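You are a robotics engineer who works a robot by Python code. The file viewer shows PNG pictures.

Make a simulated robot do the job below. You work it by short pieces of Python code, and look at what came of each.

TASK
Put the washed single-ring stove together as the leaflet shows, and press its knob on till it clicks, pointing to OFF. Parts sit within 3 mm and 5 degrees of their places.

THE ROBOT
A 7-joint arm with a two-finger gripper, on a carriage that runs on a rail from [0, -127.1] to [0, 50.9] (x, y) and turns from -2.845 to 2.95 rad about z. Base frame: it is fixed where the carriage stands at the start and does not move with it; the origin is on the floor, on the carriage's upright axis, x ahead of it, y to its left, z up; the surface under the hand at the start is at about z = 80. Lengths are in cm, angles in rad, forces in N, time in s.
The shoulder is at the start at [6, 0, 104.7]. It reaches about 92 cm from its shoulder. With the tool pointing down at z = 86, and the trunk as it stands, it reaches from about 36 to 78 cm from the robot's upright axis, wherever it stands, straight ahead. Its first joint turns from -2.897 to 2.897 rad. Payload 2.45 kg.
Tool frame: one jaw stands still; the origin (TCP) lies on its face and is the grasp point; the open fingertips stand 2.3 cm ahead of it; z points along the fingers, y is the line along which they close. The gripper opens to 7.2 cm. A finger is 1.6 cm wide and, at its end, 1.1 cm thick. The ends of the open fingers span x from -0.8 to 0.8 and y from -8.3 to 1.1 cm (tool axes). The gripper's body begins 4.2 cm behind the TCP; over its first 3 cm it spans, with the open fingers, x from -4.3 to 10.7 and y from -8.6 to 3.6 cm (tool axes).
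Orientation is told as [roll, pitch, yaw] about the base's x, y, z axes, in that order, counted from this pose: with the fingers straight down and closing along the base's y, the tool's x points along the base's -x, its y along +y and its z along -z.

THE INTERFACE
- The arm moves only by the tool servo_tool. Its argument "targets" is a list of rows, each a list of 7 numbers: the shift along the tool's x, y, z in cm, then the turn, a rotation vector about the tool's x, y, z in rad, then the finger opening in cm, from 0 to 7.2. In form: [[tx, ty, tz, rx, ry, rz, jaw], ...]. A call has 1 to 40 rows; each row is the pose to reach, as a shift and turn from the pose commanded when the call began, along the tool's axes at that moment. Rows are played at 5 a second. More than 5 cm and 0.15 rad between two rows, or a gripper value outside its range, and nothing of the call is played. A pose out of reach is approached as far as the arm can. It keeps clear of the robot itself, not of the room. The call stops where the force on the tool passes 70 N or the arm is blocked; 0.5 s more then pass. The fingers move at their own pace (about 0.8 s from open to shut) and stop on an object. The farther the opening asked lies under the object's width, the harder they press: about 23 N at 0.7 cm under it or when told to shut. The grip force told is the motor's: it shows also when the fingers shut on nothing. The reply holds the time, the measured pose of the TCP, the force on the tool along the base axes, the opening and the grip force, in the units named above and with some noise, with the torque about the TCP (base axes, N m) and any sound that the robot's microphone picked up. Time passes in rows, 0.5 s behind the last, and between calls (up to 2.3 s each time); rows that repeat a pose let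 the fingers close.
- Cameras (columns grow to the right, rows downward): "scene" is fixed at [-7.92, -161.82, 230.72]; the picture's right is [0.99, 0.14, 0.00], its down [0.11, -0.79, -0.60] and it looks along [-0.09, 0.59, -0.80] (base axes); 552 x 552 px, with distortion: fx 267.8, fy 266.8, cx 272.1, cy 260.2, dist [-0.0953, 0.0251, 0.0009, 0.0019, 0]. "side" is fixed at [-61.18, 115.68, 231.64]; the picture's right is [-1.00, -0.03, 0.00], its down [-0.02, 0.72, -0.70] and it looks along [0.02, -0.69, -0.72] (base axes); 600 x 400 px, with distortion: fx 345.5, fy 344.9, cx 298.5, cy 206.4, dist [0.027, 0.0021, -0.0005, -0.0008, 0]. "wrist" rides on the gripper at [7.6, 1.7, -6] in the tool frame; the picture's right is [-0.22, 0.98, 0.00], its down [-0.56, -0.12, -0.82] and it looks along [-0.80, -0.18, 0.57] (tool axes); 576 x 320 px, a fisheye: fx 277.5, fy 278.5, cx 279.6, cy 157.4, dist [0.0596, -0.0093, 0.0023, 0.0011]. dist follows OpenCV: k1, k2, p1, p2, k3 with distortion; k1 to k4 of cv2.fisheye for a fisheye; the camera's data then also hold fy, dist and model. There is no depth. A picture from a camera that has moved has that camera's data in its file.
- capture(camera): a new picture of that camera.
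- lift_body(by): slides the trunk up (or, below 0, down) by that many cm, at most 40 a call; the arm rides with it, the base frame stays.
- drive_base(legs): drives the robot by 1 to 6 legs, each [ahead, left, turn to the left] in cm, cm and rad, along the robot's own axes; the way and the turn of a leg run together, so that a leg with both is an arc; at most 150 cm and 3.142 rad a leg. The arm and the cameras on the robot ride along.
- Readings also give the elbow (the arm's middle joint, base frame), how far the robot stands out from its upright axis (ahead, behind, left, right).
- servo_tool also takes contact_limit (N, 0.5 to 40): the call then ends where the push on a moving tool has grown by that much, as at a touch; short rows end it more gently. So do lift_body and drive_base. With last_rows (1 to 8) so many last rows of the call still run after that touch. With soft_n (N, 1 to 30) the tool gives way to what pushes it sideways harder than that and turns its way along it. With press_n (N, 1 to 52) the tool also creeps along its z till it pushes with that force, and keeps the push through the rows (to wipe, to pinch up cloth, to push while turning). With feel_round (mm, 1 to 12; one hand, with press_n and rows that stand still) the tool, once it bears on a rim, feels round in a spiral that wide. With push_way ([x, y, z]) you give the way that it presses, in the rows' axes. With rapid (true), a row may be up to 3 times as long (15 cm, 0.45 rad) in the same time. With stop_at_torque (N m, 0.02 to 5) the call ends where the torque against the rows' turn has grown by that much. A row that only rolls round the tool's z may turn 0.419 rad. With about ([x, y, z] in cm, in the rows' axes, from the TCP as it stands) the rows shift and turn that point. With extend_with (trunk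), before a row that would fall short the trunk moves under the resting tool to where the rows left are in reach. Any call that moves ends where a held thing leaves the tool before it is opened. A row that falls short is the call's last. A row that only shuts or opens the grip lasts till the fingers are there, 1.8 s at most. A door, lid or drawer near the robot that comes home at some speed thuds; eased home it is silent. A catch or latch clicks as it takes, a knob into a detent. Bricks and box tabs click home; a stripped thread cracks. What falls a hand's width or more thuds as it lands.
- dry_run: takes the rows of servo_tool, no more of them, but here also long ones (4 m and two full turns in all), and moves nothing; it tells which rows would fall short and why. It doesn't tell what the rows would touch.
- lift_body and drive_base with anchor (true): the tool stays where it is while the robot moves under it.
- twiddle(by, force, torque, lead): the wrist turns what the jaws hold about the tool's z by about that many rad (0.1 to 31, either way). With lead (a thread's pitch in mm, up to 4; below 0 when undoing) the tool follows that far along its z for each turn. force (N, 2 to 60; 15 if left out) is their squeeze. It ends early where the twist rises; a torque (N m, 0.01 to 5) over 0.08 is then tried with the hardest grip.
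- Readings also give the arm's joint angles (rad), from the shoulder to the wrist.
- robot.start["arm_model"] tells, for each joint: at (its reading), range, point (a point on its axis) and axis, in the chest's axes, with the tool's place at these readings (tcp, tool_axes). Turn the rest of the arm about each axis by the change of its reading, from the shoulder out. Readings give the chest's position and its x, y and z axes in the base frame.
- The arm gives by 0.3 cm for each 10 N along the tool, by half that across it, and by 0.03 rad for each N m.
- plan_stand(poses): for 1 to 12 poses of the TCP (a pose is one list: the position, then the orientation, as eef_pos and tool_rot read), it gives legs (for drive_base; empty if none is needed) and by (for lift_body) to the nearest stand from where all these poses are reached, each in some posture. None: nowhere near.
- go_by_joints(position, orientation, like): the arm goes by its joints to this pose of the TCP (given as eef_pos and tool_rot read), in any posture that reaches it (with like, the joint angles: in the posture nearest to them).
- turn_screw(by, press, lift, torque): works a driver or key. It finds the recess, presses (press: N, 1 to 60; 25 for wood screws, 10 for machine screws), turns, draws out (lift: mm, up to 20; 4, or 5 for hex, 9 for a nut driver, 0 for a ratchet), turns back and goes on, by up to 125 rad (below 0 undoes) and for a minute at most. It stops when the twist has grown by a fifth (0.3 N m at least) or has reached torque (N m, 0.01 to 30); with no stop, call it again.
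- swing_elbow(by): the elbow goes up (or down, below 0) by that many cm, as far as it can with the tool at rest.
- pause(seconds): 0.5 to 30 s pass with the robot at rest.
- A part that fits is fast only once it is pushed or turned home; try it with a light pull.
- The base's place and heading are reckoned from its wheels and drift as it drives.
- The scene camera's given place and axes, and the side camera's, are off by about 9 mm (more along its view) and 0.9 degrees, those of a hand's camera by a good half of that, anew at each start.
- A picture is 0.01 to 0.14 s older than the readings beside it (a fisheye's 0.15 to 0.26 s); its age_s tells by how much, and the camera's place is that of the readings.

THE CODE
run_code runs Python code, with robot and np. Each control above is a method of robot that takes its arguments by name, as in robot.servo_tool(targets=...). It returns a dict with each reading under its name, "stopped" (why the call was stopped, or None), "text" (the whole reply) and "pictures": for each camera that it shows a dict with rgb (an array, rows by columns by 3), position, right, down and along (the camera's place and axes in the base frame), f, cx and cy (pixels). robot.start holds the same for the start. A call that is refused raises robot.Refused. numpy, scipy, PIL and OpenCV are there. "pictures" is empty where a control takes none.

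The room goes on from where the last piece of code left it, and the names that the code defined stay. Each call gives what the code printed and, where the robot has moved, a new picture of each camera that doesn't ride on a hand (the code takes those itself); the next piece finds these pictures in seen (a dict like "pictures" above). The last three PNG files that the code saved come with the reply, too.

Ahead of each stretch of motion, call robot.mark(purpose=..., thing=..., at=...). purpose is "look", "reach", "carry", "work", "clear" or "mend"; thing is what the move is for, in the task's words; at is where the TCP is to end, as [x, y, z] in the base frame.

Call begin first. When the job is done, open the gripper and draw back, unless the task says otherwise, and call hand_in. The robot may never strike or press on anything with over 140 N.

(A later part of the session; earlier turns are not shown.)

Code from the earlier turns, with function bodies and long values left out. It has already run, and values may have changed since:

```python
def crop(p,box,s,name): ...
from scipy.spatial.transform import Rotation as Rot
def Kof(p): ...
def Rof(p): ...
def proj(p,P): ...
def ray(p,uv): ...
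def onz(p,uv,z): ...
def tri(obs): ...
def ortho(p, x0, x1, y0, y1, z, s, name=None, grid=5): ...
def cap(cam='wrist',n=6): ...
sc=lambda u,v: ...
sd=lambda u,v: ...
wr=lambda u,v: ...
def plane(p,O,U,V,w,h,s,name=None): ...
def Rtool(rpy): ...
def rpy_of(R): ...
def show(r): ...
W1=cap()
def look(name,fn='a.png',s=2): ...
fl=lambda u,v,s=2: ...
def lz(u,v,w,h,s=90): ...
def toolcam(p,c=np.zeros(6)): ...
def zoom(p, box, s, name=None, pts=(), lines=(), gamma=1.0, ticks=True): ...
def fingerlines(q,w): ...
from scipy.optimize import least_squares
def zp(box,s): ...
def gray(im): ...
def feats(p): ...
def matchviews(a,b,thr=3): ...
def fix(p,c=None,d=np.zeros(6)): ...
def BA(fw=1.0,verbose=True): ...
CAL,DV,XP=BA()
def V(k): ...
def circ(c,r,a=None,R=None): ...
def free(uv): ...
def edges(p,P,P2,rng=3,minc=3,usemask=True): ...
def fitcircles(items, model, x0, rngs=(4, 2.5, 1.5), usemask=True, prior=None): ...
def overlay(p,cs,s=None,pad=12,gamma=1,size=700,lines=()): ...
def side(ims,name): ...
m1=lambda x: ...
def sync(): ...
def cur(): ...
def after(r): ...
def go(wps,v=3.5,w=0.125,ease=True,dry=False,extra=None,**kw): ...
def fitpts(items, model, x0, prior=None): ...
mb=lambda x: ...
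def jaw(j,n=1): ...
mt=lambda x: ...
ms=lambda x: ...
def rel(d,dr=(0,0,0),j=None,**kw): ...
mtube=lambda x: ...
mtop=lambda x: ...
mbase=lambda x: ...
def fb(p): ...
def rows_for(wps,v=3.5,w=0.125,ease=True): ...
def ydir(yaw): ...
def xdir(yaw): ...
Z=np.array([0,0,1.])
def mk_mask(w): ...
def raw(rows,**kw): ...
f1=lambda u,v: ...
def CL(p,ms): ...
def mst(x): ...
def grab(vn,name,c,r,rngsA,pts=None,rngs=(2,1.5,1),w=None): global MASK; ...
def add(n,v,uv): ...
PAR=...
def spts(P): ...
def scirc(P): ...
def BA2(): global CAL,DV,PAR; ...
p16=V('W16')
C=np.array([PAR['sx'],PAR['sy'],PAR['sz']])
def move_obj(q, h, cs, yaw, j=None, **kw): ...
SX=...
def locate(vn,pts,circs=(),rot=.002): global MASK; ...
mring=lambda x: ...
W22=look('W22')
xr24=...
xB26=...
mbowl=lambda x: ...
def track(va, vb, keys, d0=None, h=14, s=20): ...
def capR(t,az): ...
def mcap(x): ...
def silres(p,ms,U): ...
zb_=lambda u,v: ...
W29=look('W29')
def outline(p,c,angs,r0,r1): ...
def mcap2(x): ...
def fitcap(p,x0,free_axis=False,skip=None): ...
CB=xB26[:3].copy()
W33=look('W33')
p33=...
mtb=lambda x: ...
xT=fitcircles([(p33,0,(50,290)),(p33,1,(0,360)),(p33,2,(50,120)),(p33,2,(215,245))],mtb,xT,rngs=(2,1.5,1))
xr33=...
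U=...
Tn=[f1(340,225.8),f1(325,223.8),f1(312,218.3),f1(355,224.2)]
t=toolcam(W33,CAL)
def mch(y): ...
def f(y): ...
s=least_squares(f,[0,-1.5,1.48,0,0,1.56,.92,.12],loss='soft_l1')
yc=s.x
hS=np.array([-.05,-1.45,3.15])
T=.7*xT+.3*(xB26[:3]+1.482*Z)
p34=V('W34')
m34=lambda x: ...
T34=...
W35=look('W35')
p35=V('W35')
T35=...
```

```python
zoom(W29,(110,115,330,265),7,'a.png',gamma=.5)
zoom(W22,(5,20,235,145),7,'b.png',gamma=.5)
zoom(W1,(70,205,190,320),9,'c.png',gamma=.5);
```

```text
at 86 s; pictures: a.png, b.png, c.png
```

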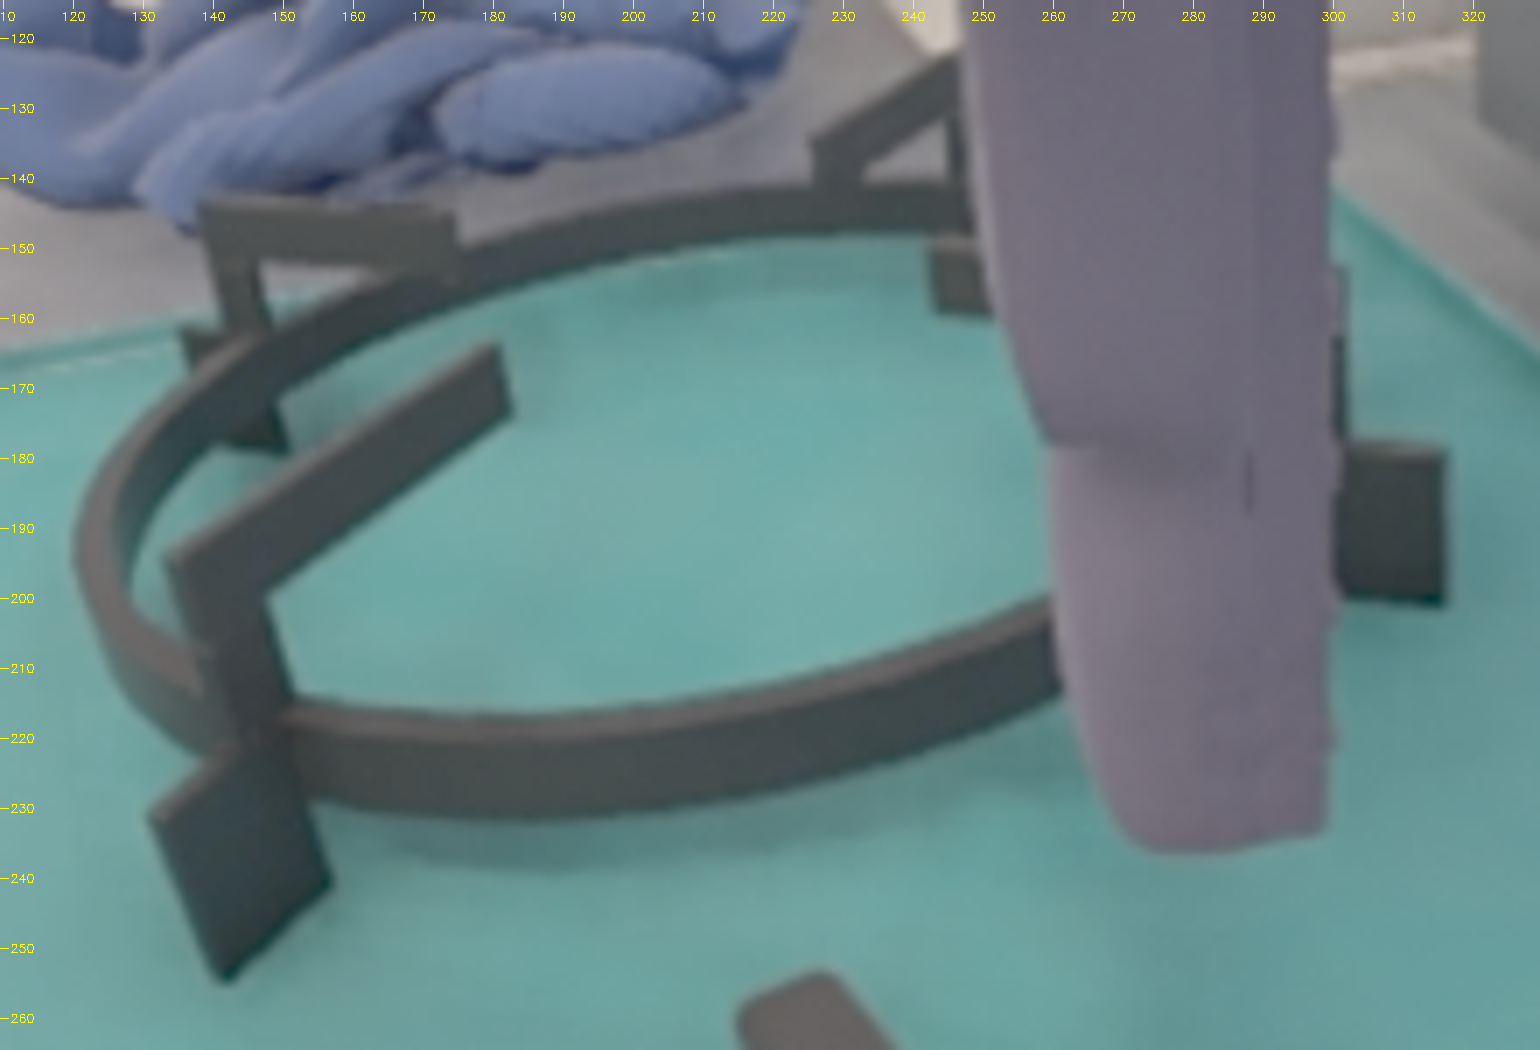

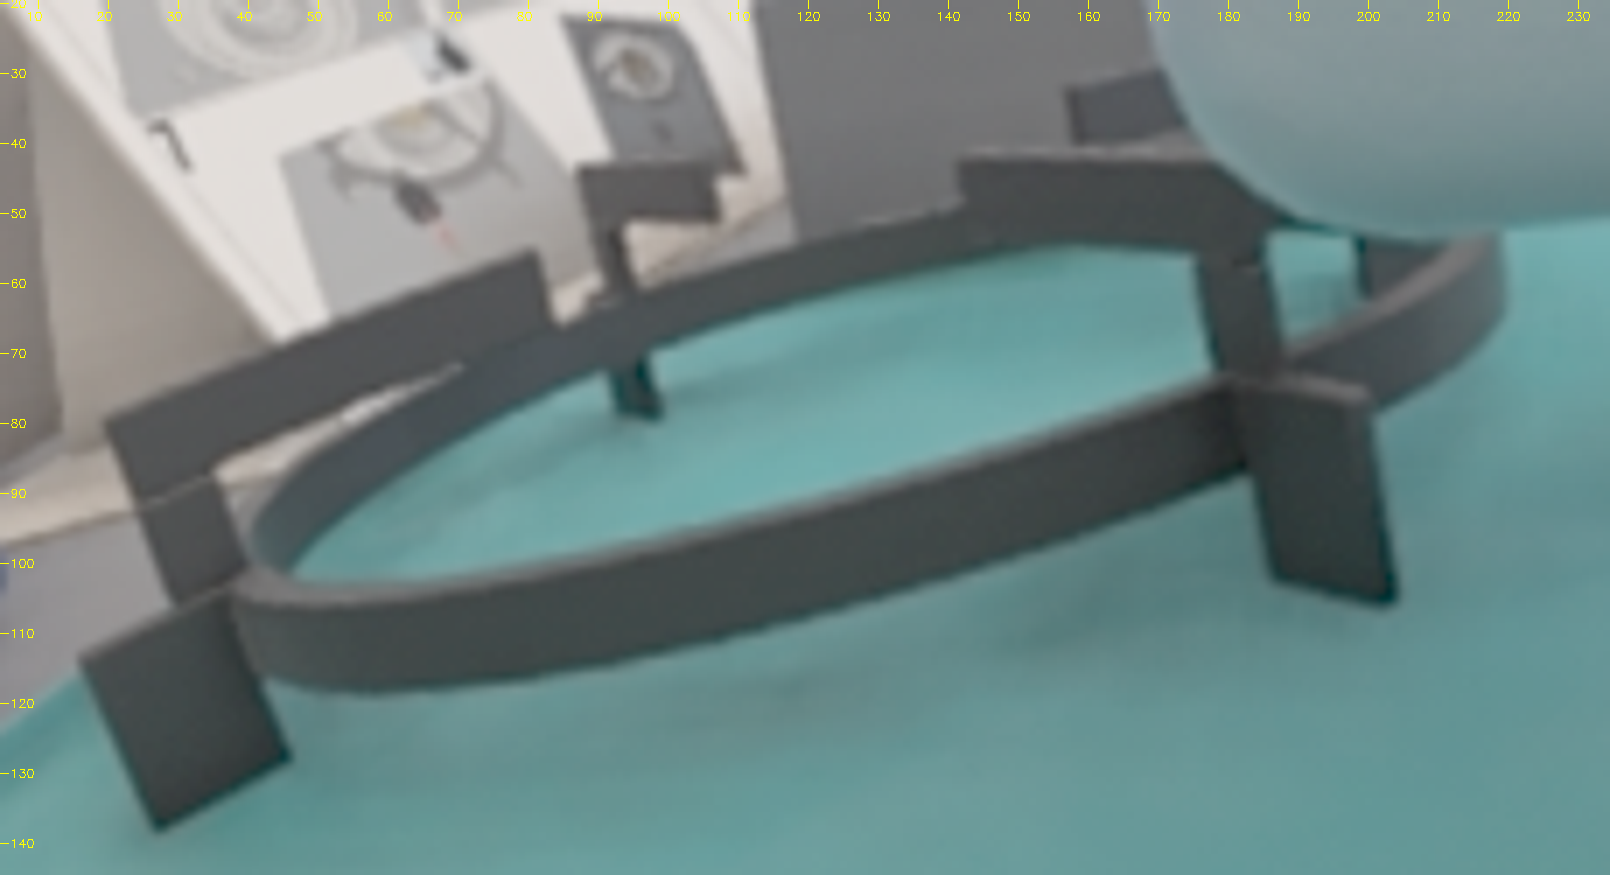

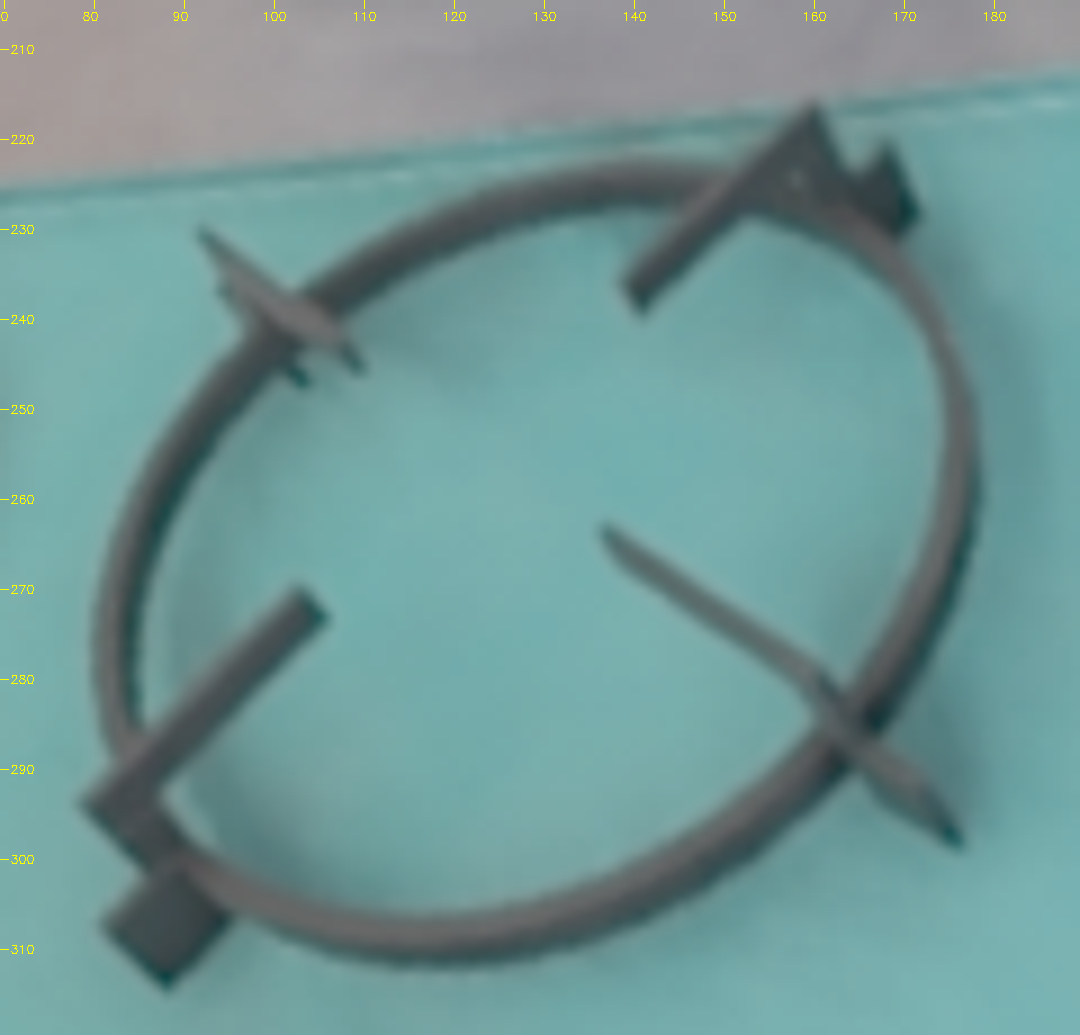

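```python
a29=zp((110,115),7); a22=zp((5,20),7); a1=zp((70,205),9)
OB=[('W29',1,'FO0',a29(225,985)),('W29',1,'FO1',a29(155,818)),('W29',1,'FI0',a29(328,882)),('W29',1,'PO1',a29(173,562)),('W29',1,'PI1',a29(494,342)),('W29',1,'PI0',a29(508,413)),('W29',0,'PO1',a29(199,203)),('W29',0,'PI1',a29(455,213)),('W29',0,'FI0',a29(290,455)),('W29',0,'FO1',a29(179,328)),('W29',2,'FO0',a29(1447,604)),('W29',2,'FO1',a29(1449,450)),('W29',3,'FI0',a29(932,314)),('W29',3,'PI1',a29(812,143)),
('W22',0,'FO0',a22(158,832)),('W22',0,'FO1',a22(78,658)),('W22',0,'FI0',a22(292,758)),('W22',0,'PO1',a22(105,422)),('W22',0,'PI1',a22(535,250)),('W22',1,'FO0',a22(1392,605)),('W22',1,'FO1',a22(1360,396)),('W22',1,'FI0',a22(1278,578)),('W22',1,'PI1',a22(963,155)),('W22',3,'PO1',a22(580,166)),('W22',2,'PI1',a22(1069,88)),
('W1',1,'FO0',a1(166,990)),('W1',1,'FO1',a1(102,925)),('W1',1,'PO1',a1(81,804)),('W1',1,'PI1',a1(304,587)),('W1',1,'PI0',a1(329,616)),('W1',2,'FO0',a1(964,846)),('W1',2,'PI1',a1(603,527)),('W1',3,'PO1',a1(816,102)),('W1',3,'PI1',a1(621,287)),('W1',3,'FO1',a1(888,146)),('W1',0,'PO1',a1(199,230)),('W1',0,'PI0',a1(364,372))]
def spt(G,k,n,side_=0):
    r,z=dict(FO0=(G[0],0),FO1=(G[0],G[4]),FI0=(G[1],0),PO1=(G[2],G[5]),PI1=(G[3],G[5]),PI0=(G[3],G[6]),PO0=(G[2],G[6]),FI1=(G[1],G[4]))[n]; a=k*np.pi/2
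    return np.array([r*np.cos(a)-side_*np.sin(a),r*np.sin(a)+side_*np.cos(a),z])
Q={k:V(k) for k in ['W29','W22','W1']}
def f(x):
    R=Rot.from_rotvec([0,0,x[3]]).as_matrix(); o=[]
    for v,k,n,uv in OB: o.append(proj(Q[v],x[:3]+R@spt(x[4:11],k,n)+{'W29':0,'W22':x[11:14],'W1':x[11:14]+x[14:17]}[v])-uv)
    return np.r_[np.concatenate(o)/.5,x[11:14]/.3,x[14:17]/.12]
s=least_squares(f,[66,-39,80.3,.96,12.3,10.2,10.5,4.3,2.4,4.6,3.6,0,0,0,0,0,0],loss='soft_l1'); xg=s.x; G=xg[4:11]; print(xg,np.degrees(xg[3]),np.abs(s.fun).max(),np.sqrt(np.mean(s.fun**2)))
print(onz(Q['W29'],[a29(520,713),a29(520,738),a29(75,550),a29(110,550)],xg[2]+G[4])[:,:2]-xg[:2],np.linalg.norm(onz(Q['W29'],[a29(520,713),a29(520,738),a29(75,550),a29(110,550)],xg[2]+G[4])[:,:2]-xg[:2],axis=1))
X=spts(PAR)['slotBR']; ortho(p16,X[0]-2,X[0]+2,X[1]-2,X[1]+2,X[2],150,'a.png',grid=1);
```

```text
[ 64.446 -38.612  80.3     0.928  12.157  10.027  10.743   4.525   2.508
   5.071   4.045  -0.015   0.027  -0.004   0.084  -0.046  -0.036] 53.15633429134965 12.29968808118042 1.645215011214613
[[-8.974  2.887]
 [-9.52   2.892]
 [-2.042  9.85 ]
 [-2.273  9.238]] [ 9.427  9.95  10.059  9.514]
at 86 s; pictures: a.png
```

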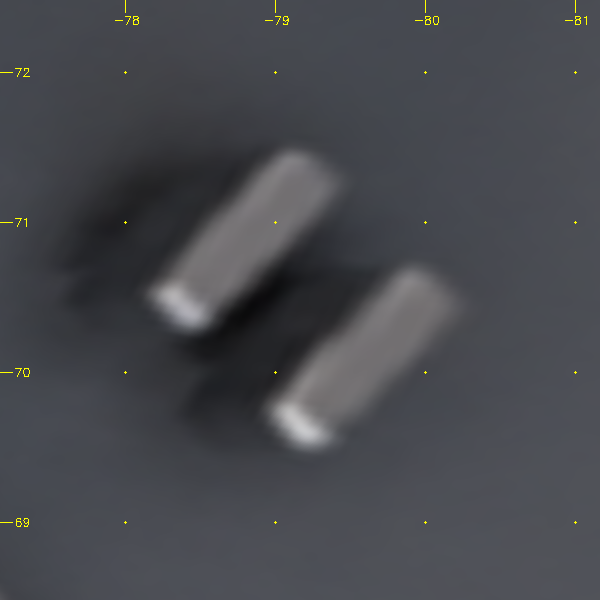

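```python
for o,e in zip(OB,s.fun[:2*len(OB)].reshape(-1,2)*.5):
    if np.abs(e).max()>1.2: print(o[:3],e)
p,R=cur()
robot.mark(purpose='clear',thing='burner cap',at=(p+[0,0,2.5]).tolist())
raw([[0,.02,0,0,0,0,3.5],[0,.15,0,0,0,0,4.0],[0,.35,-.4,0,0,0,4.0],[0.1,.4,-1.4,0,0,0,4.0],[.2,.8,-2.0,0,0,0,4.0],[.2,.82,-2.02,0,0,0,4.0]])
W36=look('W36','b.png')
ang=xg[3]+np.pi/2; yaw=ang-np.pi; gp=np.array([xg[0],xg[1],0])+5.35*xdir(ang)
robot.mark(purpose='reach',thing='pan support',at=(gp+.25*ydir(yaw)+85.8*Z).tolist())
p,R=cur()
wp=[(p+[-.3,6,.3],[0,0,-.15],3.6),(gp+1.0*ydir(yaw)+[0,-5,92],[0,0,yaw+.05],2.6),(gp+1.0*ydir(yaw)+88.7*Z,[0,0,yaw],2.4)]
r=go(wp,v=[3,3.8,2.2])
after(robot.pause(seconds=.5))
W37=look('W37'); p37=V('W37')
def slines(c,R):
    L=[]
    for k in range(4):
        for seq in (['FO0','FO1','FI1','FI0','FO0'],['PO1','PI1','PI0','PO0','PO1']):
            q=[c+R@spt(G,k,n) for n in seq]; L.append(np.vstack([np.linspace(q[i],q[i+1],6) for i in range(4)]))
    for rr in (9.47,10.0): L.append(circ(c+R@[0,0,G[4]],rr,None,R))
    return L
zoom(p37,(0,60,576,320),3,'c.png',lines=[proj(p37,l) for l in slines(xg[:3],Rot.from_rotvec([0,0,xg[3]]).as_matrix())],gamma=.6);
```

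```text
('W29', 3, 'FI0') [-6.15   3.362]
{'stopped': None, 'time_s': 88.0, 'eef_pos': [62.37, -69.0, 94.79], 'tool_rot': [0.003, 0.003, -0.002], 'ft_force': [0.2, 0.5, 0.8], 'moment': [-0.03, 0.0, -0.01], 'width': 4.02, 'grasp_force': 0.0, 'joint angles': [0.141, 0.761, -0.077, 1.536, -0.19, 0.995, -0.517]}
  > joints allow a turn about the tool's z of: [5.236, -2.967]
  pose [ 62.303 -68.923  94.693] [ 0.003  0.003 -0.   ]
{'stopped': None, 'time_s': 90.9, 'eef_pos': [60.7, -34.68, 88.88], 'tool_rot': [-0.006, 0.003, -0.641], 'ft_force': [-1.0, 0.1, -0.4], 'moment': [0.02, -0.02, 0.01], 'width': 2.56, 'grasp_force': 0.1, 'joint angles': [-0.557, 0.906, -0.253, 1.466, 0.023, 0.944, 0.593]}
  > joints allow a turn about the tool's z of: [3.84, -4.363]
  pose [ 60.706 -34.675  88.796] [-0.006  0.001 -0.64 ]
{'stopped': None, 'time_s': 91.4, 'eef_pos': [60.7, -34.68, 88.91], 'tool_rot': [-0.006, 0.003, -0.641], 'ft_force': [-0.6, 0.2, -0.4], 'moment': [-0.01, 0.02, 0.01], 'width': 2.56, 'grasp_force': 0.0, 'joint angles': [-0.557, 0.904, -0.251, 1.468, 0.023, 0.944, 0.592]}
  > mean force: [0.31, 0.32, -0.12]
  pose [ 60.702 -34.669  88.825] [-0.006  0.001 -0.64 ]
at 91 s; pictures: scene, side, b.png, a.png, c.png
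```

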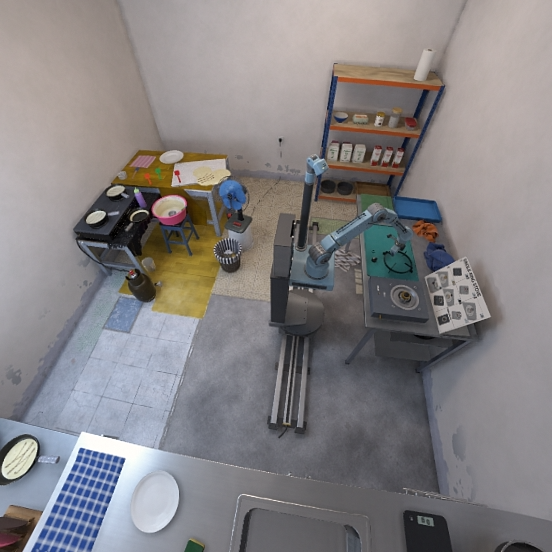

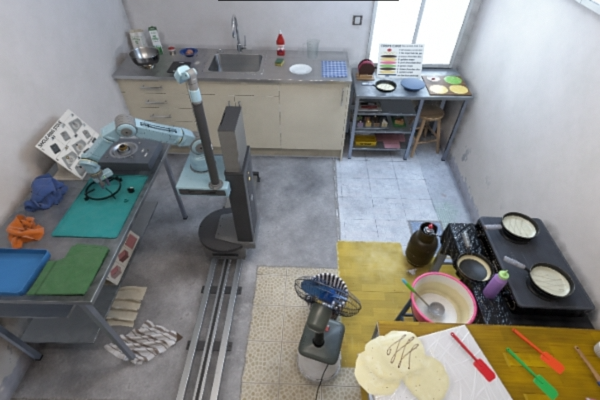

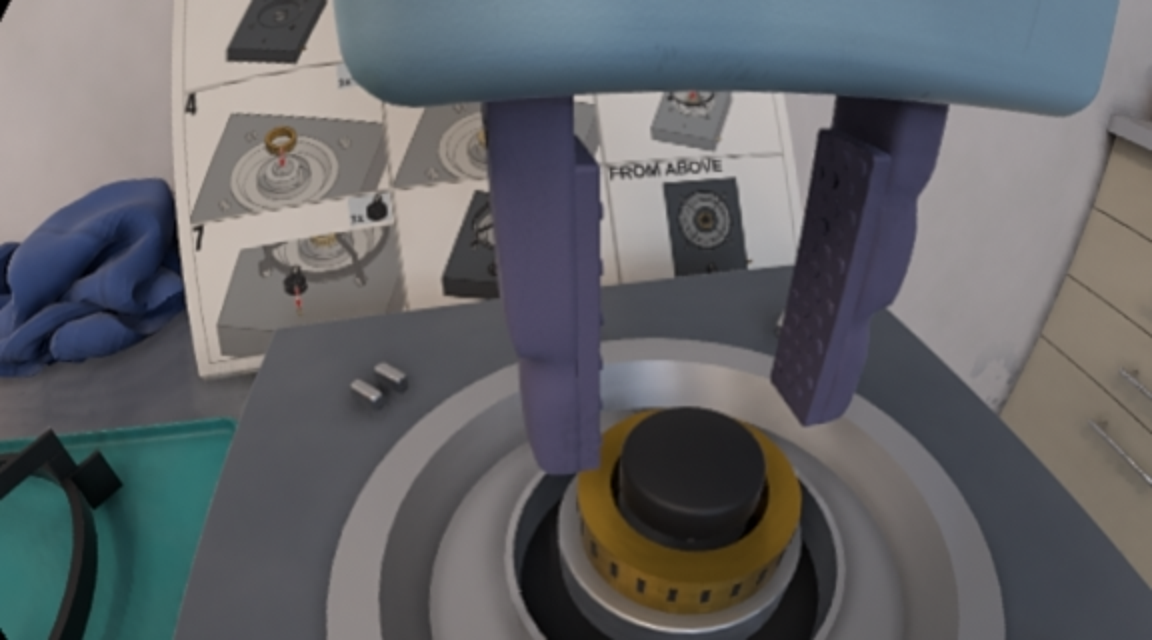

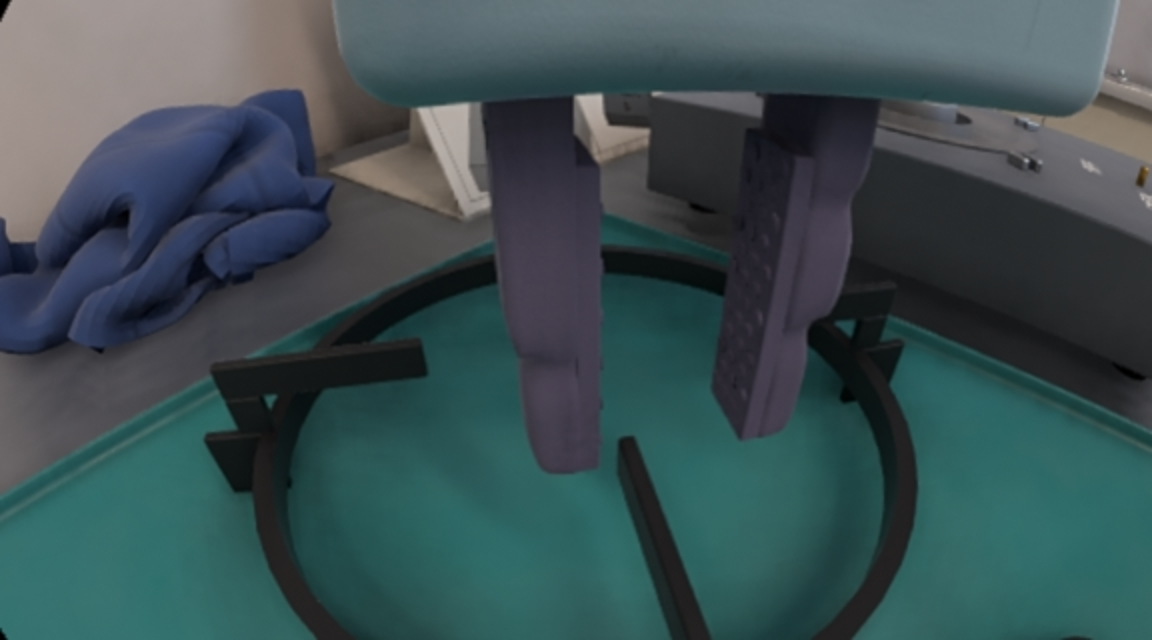

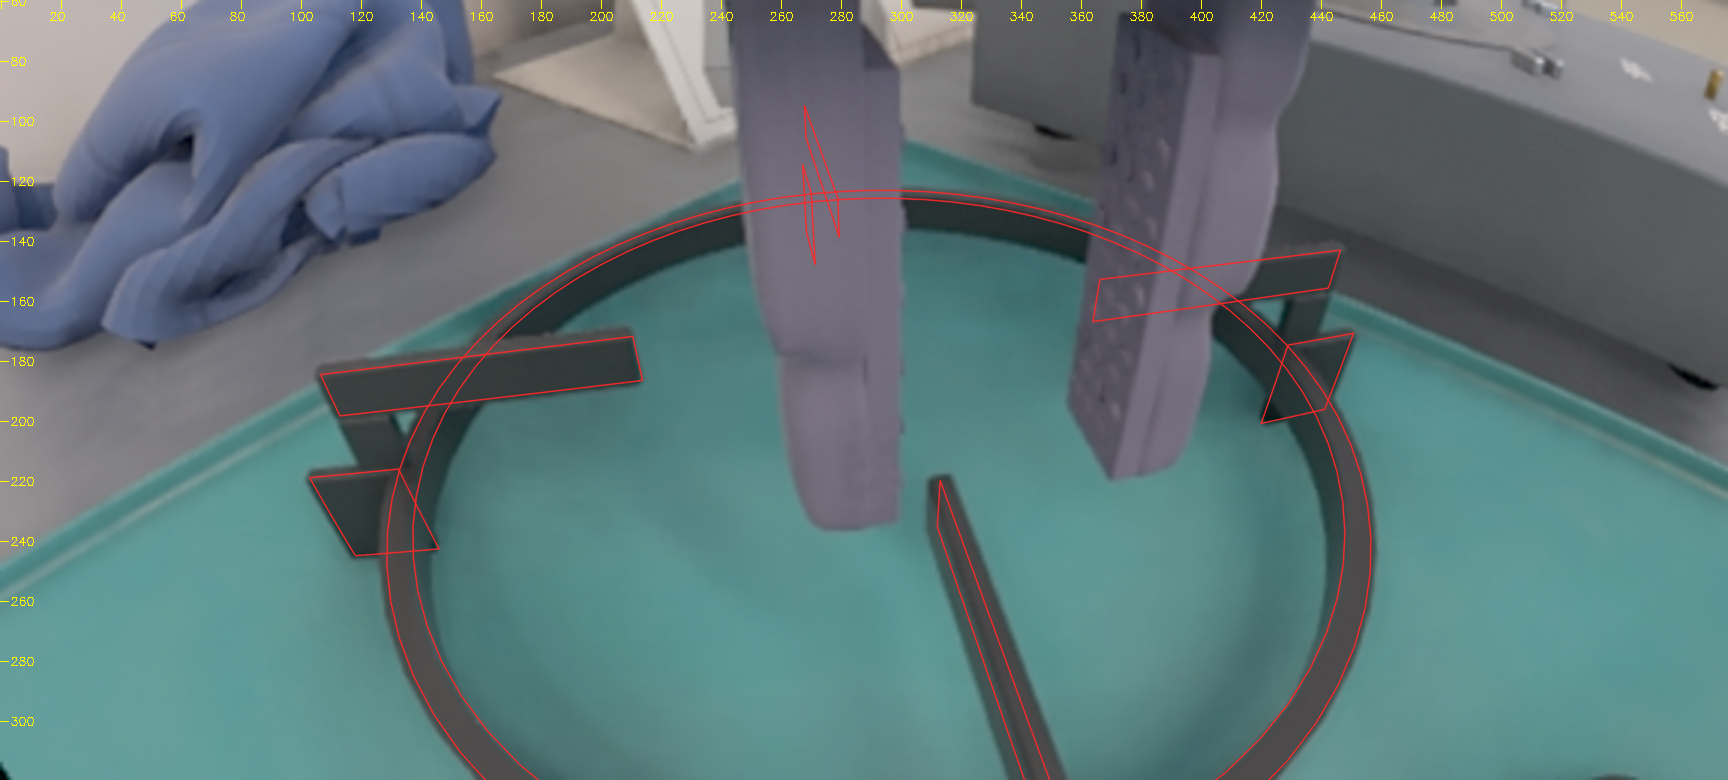

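```python
r=go([(gp+.7*ydir(yaw)+87.2*Z,[0,0,yaw],2.0),(gp+.28*ydir(yaw)+85.9*Z,[0,0,yaw],1.6)],v=[1.2,.8],contact_limit=6)
assert not r['stopped']
jaw(0)
W38=look('W38',None)
robot.mark(purpose='carry',thing='pan support',at=[58.9,-67.3,92.9])
raw([[0,0,-z,0,0,0,0] for z in (.15,.5,1.0,1.6,1.95,2.0)])
W39=look('W39')
side([zoom(W38,(60,70,500,320),2,gamma=.6),zoom(W39,(60,70,500,320),2,gamma=.6)],'b.png')
```

```text
{'stopped': None, 'time_s': 93.2, 'eef_pos': [60.41, -35.15, 85.89], 'tool_rot': [0.009, 0.0, -0.649], 'ft_force': [0.0, 0.5, -0.4], 'moment': [0.03, 0.01, 0.0], 'width': 1.65, 'grasp_force': 0.1, 'joint angles': [-0.541, 0.937, -0.234, 1.506, 0.072, 0.845, 0.604]}
  > joints allow a turn about the tool's z of: [3.84, -4.363]
  pose [ 60.354 -35.284  85.942] [ 0.009 -0.001 -0.65 ]
{'stopped': None, 'time_s': 93.7, 'eef_pos': [60.41, -35.15, 85.89], 'tool_rot': [0.009, 0.0, -0.648], 'ft_force': [0.7, -0.5, 0.4], 'moment': [-0.03, 0.0, -0.02], 'width': 0.39, 'grasp_force': 20.3, 'joint angles': [-0.541, 0.937, -0.234, 1.506, 0.07, 0.846, 0.604]}
  > mean force: [-0.05, 0.13, 0.09]
  > joints allow a turn about the tool's z of: [3.84, -4.363]
  pose [ 60.351 -35.289  85.935] [ 0.008 -0.001 -0.649]
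{'stopped': None, 'time_s': 95.2, 'eef_pos': [60.38, -35.28, 87.88], 'tool_rot': [0.003, 0.006, -0.649], 'ft_force': [-1.1, -0.9, -2.8], 'moment': [0.08, 0.15, -0.01], 'width': 0.39, 'grasp_force': 21.3, 'joint angles': [-0.546, 0.906, -0.243, 1.499, 0.047, 0.897, 0.597]}
  > joints allow a turn about the tool's z of: [3.84, -4.363]
  pose [ 60.226 -35.211  87.968] [ 0.002  0.005 -0.649]
at 95 s; pictures: scene, side, a.png, b.png
```

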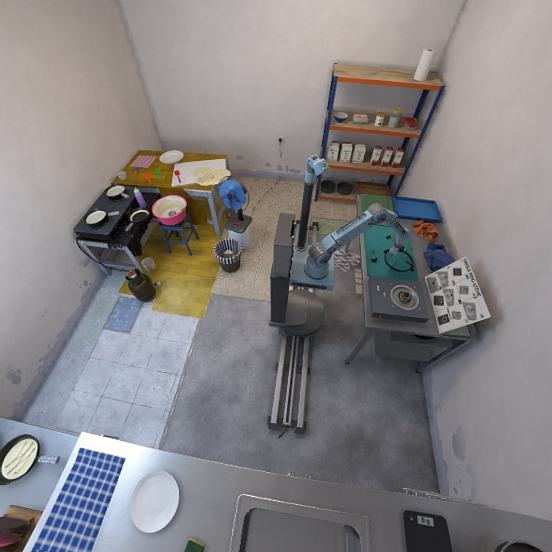

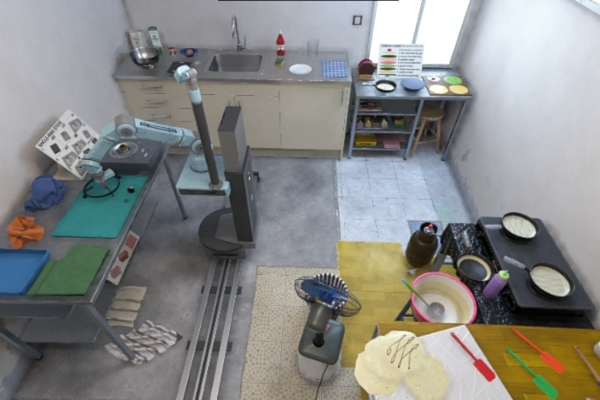

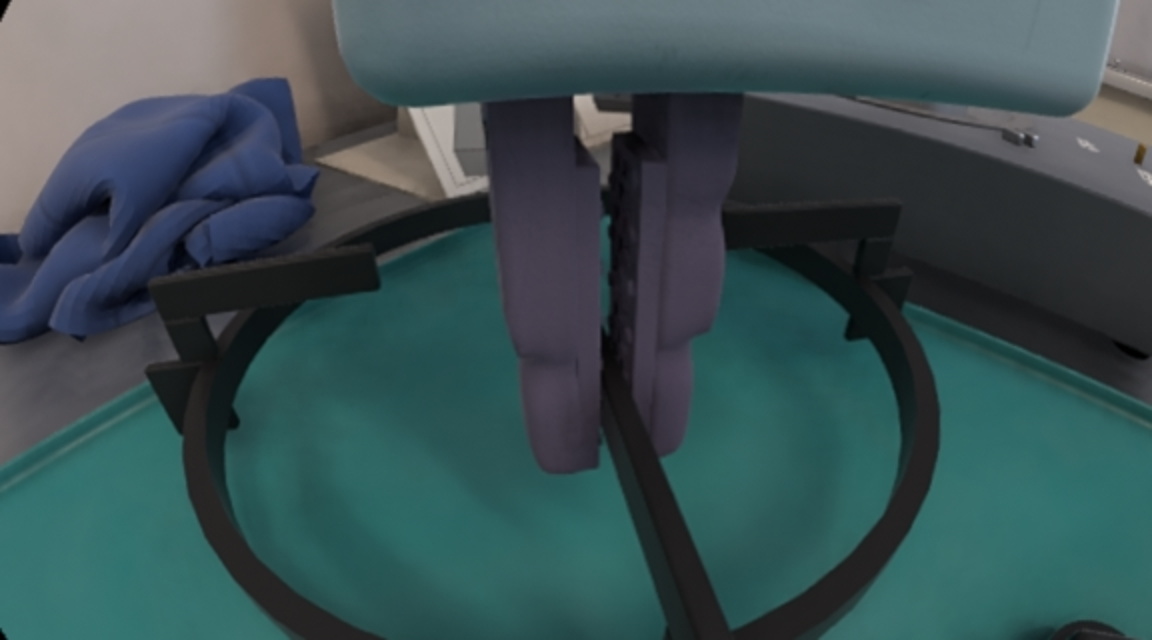

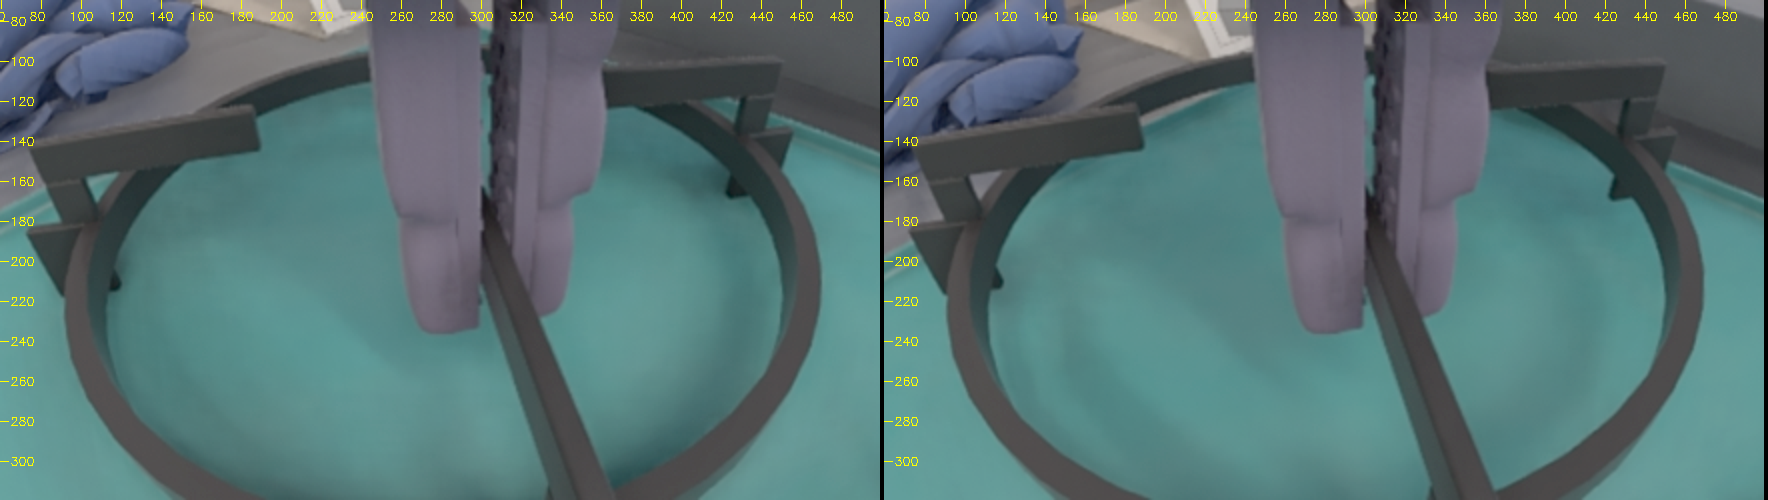

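```python
yaw=-np.pi/4; tgt=np.array([C[0],C[1],0])+[-.05,-.08,0]-5.35*xdir(yaw)+.2*ydir(yaw)+95.0*Z
p,R=cur()
wp=[(p+[0,-1.5,6],[0,0,-.66],0),(p+[-.3,-10,10.7],[0,0,-.7],0),(tgt+[.1,3.5,3.5],[0,0,yaw],0),(tgt,[0,0,yaw],0)]
r=go(wp,v=[2.4,2.8,3,1.8])
after(robot.pause(seconds=.5))
W40=look('W40')
side([zoom(W40,(60,110,200,270),6,gamma=.55),zoom(W40,(380,85,490,220),7,gamma=.55)],'b.png')
```

```text
{'stopped': None, 'time_s': 99.2, 'eef_pos': [59.1, -67.33, 95.11], 'tool_rot': [0.005, -0.004, -0.782], 'ft_force': [0.4, -0.2, -2.6], 'moment': [0.11, 0.12, 0.04], 'width': 0.39, 'grasp_force': 21.2, 'joint angles': [-0.023, 0.698, -0.288, 1.695, 0.024, 0.911, 0.147]}
  > joints allow a turn about the tool's z of: [4.538, -3.84]
  pose [ 58.98  -67.426  94.931] [ 0.004 -0.002 -0.781]
{'stopped': None, 'time_s': 99.7, 'eef_pos': [59.1, -67.31, 95.12], 'tool_rot': [0.005, -0.002, -0.783], 'ft_force': [0.1, 0.0, -2.8], 'moment': [0.11, 0.13, -0.02], 'width': 0.39, 'grasp_force': 20.3, 'joint angles': [-0.023, 0.698, -0.288, 1.695, 0.024, 0.913, 0.147]}
  > mean force: [0.04, -0.42, -2.74]
  pose [ 58.972 -67.409  94.937] [ 0.004 -0.002 -0.782]
at 100 s; pictures: scene, side, a.png, b.png
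```

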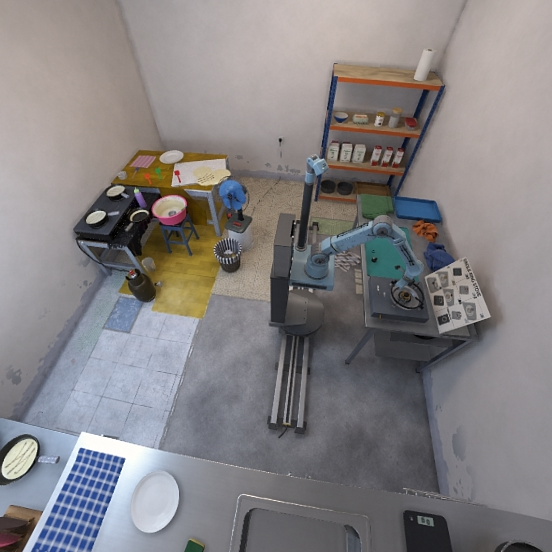

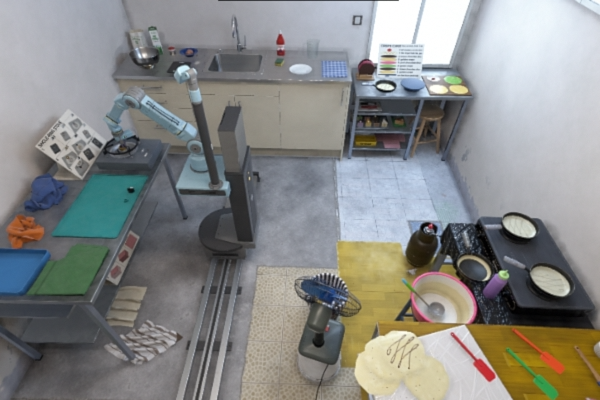

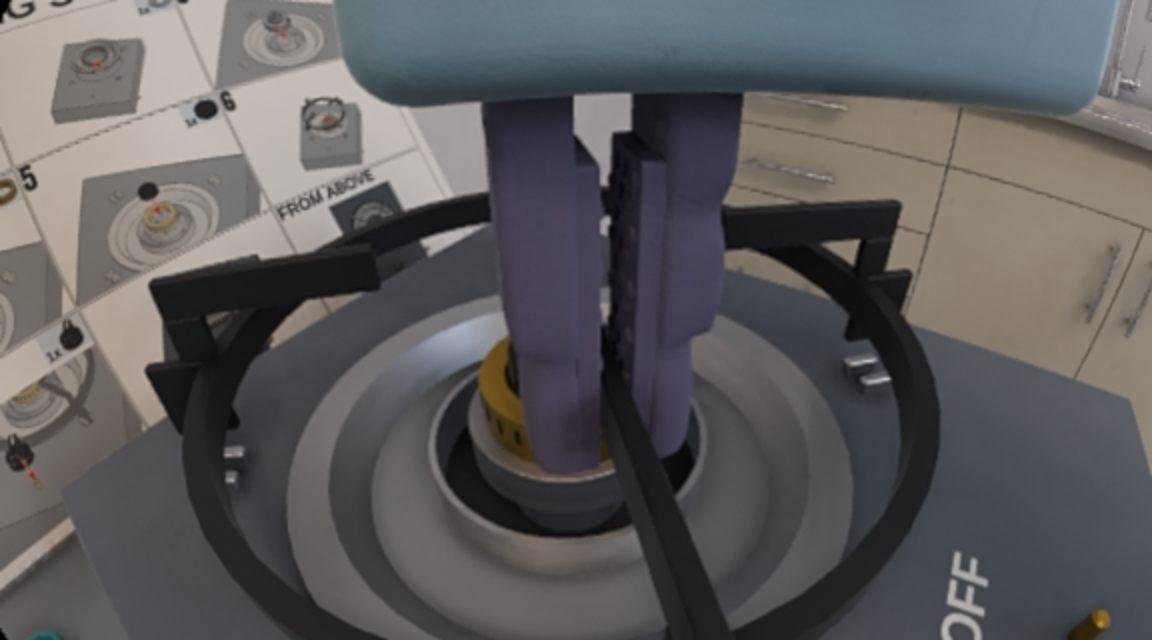

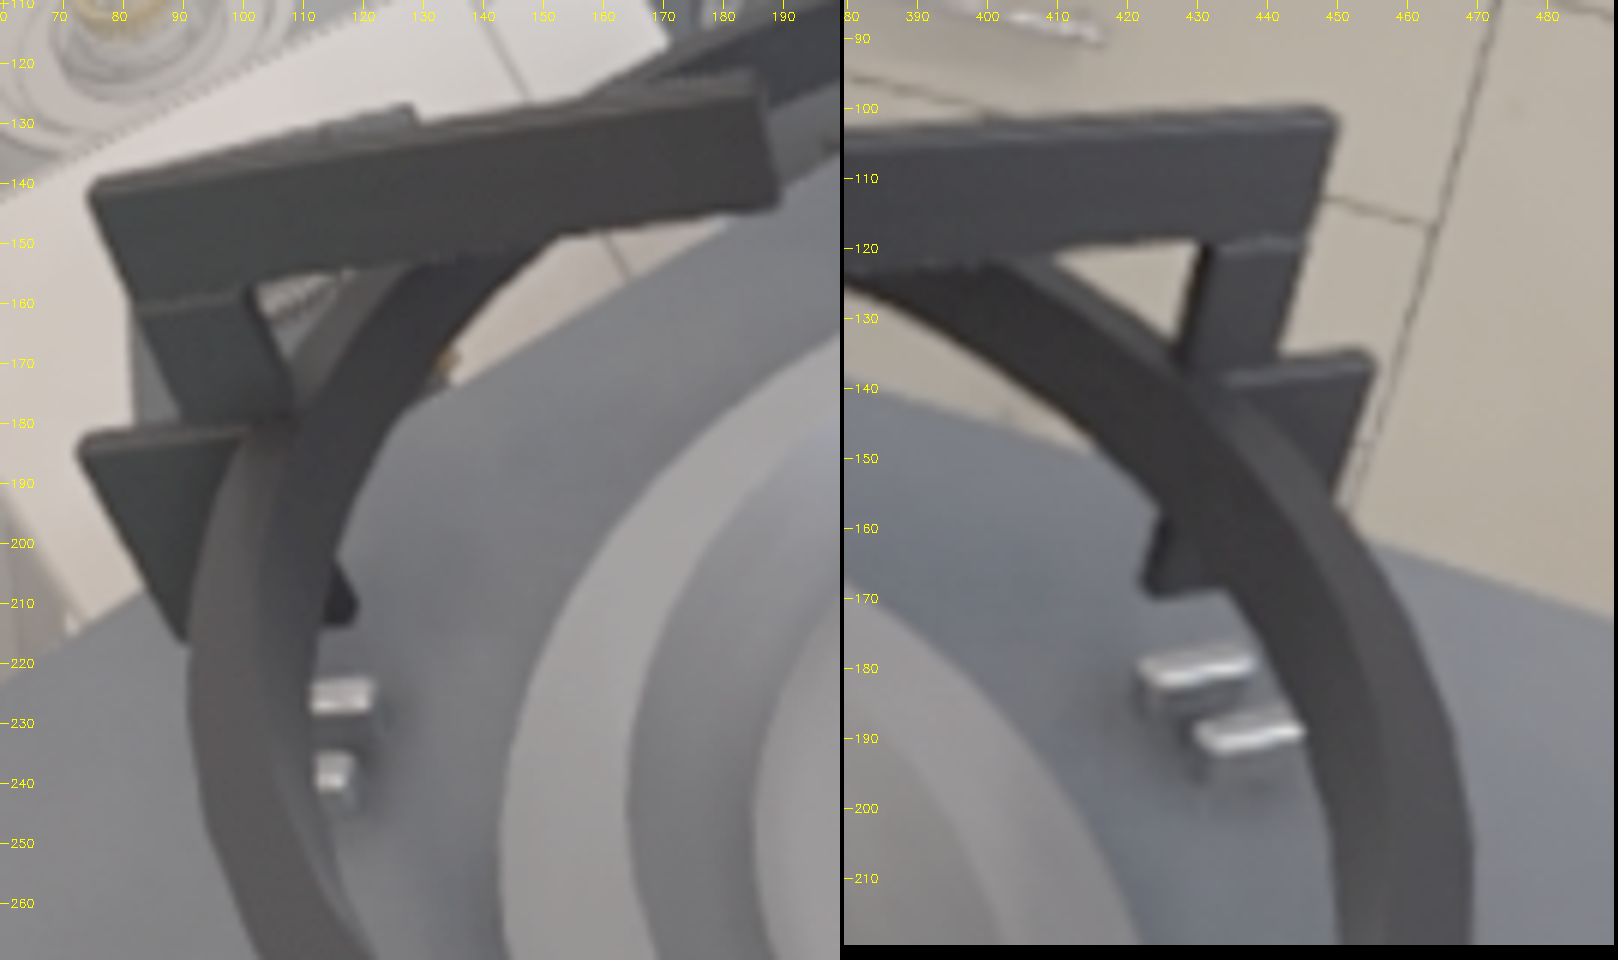

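```python
aL=zp((60,110),6); aR=lambda u,v:zp((380,85),7)(u-844,v)
p40=locate('W40',dict(slotFR=aR(1223,700),spin=fl(1101,619),cBL=fl(61,492),cFR=fl(1129,398)),[('flS',0,75),('flS',215,265),('colS',20,130)])
PT40=[(0,'PO1',.18,aL(88,198)),(0,'PI1',.18,aL(757,92)),(0,'PI0',.18,aL(781,209)),(0,'FO1',.18,aL(76,455)),(0,'FO0',.18,aL(183,645)),(0,'FI0',.18,aL(354,625)),(2,'PO1',-.18,aR(1340,123)),(2,'FO1',-.18,aR(1378,367)),(2,'FI0',-.18,aR(1152,600)),(2,'FI0',.18,aR(1139,578)),(0,'FI0',-.18,aL(359,602)),(2,'PO1',.18,aR(1326,103)),(2,'FO1',.18,aR(1365,347)),(0,'FO1',-.18,aL(83,434)),(0,'PO1',-.18,aL(95,177))]
def bandres(p,c,R,r,z,U):
    rr=ray(p,U)@R; o=(p['position']-c)@R; P=o+rr*((z-o[2])/rr[:,2])[:,None]; return (np.linalg.norm(P[:,:2],axis=1)-r)
def Rs(x): return Rot.from_euler('xyz',x[3:6]).as_matrix()
def f(x,U=None):
    g=x[6:13]; o=[(proj(p40,x[:3]+Rs(x)@spt(g,k,n,sd_))-uv)/.4 for k,n,sd_,uv in PT40]+[(g-G)/.04]
    y=((x[:3]+Rs(x)@np.array([0,5.35,4.55])-p40['tcp'])@p40['Rt'])[1]; o.append([(y+.195)/.04])
    if U is not None: o+=[bandres(p40,x[:3],Rs(x),x[13],g[4],U)/.05,[(x[13]-10.05)/.08]]
    return np.concatenate(o)
s=least_squares(f,np.r_[62.6,-71.3,89.3,0,0,np.pi/4,G,10.05],loss='soft_l1',x_scale='jac'); x=s.x
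MASK=mk_mask(.4)
for rng in (3,1.5):
    a=np.radians(np.r_[np.arange(12,56,3.),np.arange(125,170,3.),np.arange(285,310,3.)]); cc=x[:3]+Rs(x)@[0,0,x[10]]
    e,n,ok=edges(p40,circ(cc,x[13],a,Rs(x)),circ(cc,x[13],a+.01,Rs(x)),rng)
    s=least_squares(f,x,loss='soft_l1',x_scale='jac',args=(e[ok],)); x=s.x
xg40=x; print(x[:3]-C,np.degrees(x[3:6]),x[6:],np.sqrt(np.mean(s.fun**2)),np.sqrt(np.diag(np.linalg.inv(s.jac.T@s.jac)))[:6])
hG=(x[:3]-p40['tcp'])@p40['Rt']; RG=p40['Rt'].T@Rs(x); print(hG)
zoom(p40,(20,80,576,320),3,'a.png',lines=[proj(p40,l) for l in slines(x[:3],Rs(x))]+CL(p40,[scirc(PAR)['flS'],scirc(PAR)['colS']]),pts=[proj(p40,v) for v in {**spts(PAR),**SX}.values()],gamma=.6);
```

```text
locate [ 0.009  0.085 -0.079] [ 0.192  0.75  -0.959] pts [-0.2  1.  -0.1  1.  -1.8  1.   0.  -0.6] edge 0.16442982198723305
[ 0.195 -0.057  2.109] [-0.042 -0.22  45.25 ] [12.142 10.043 10.75   4.509  2.49   5.09   4.012 10.107] 0.8449115105354637 [0.023 0.026 0.029 0.002 0.001 0.002]
[-5.381 -0.178  5.506]
at 100 s; pictures: a.png
```

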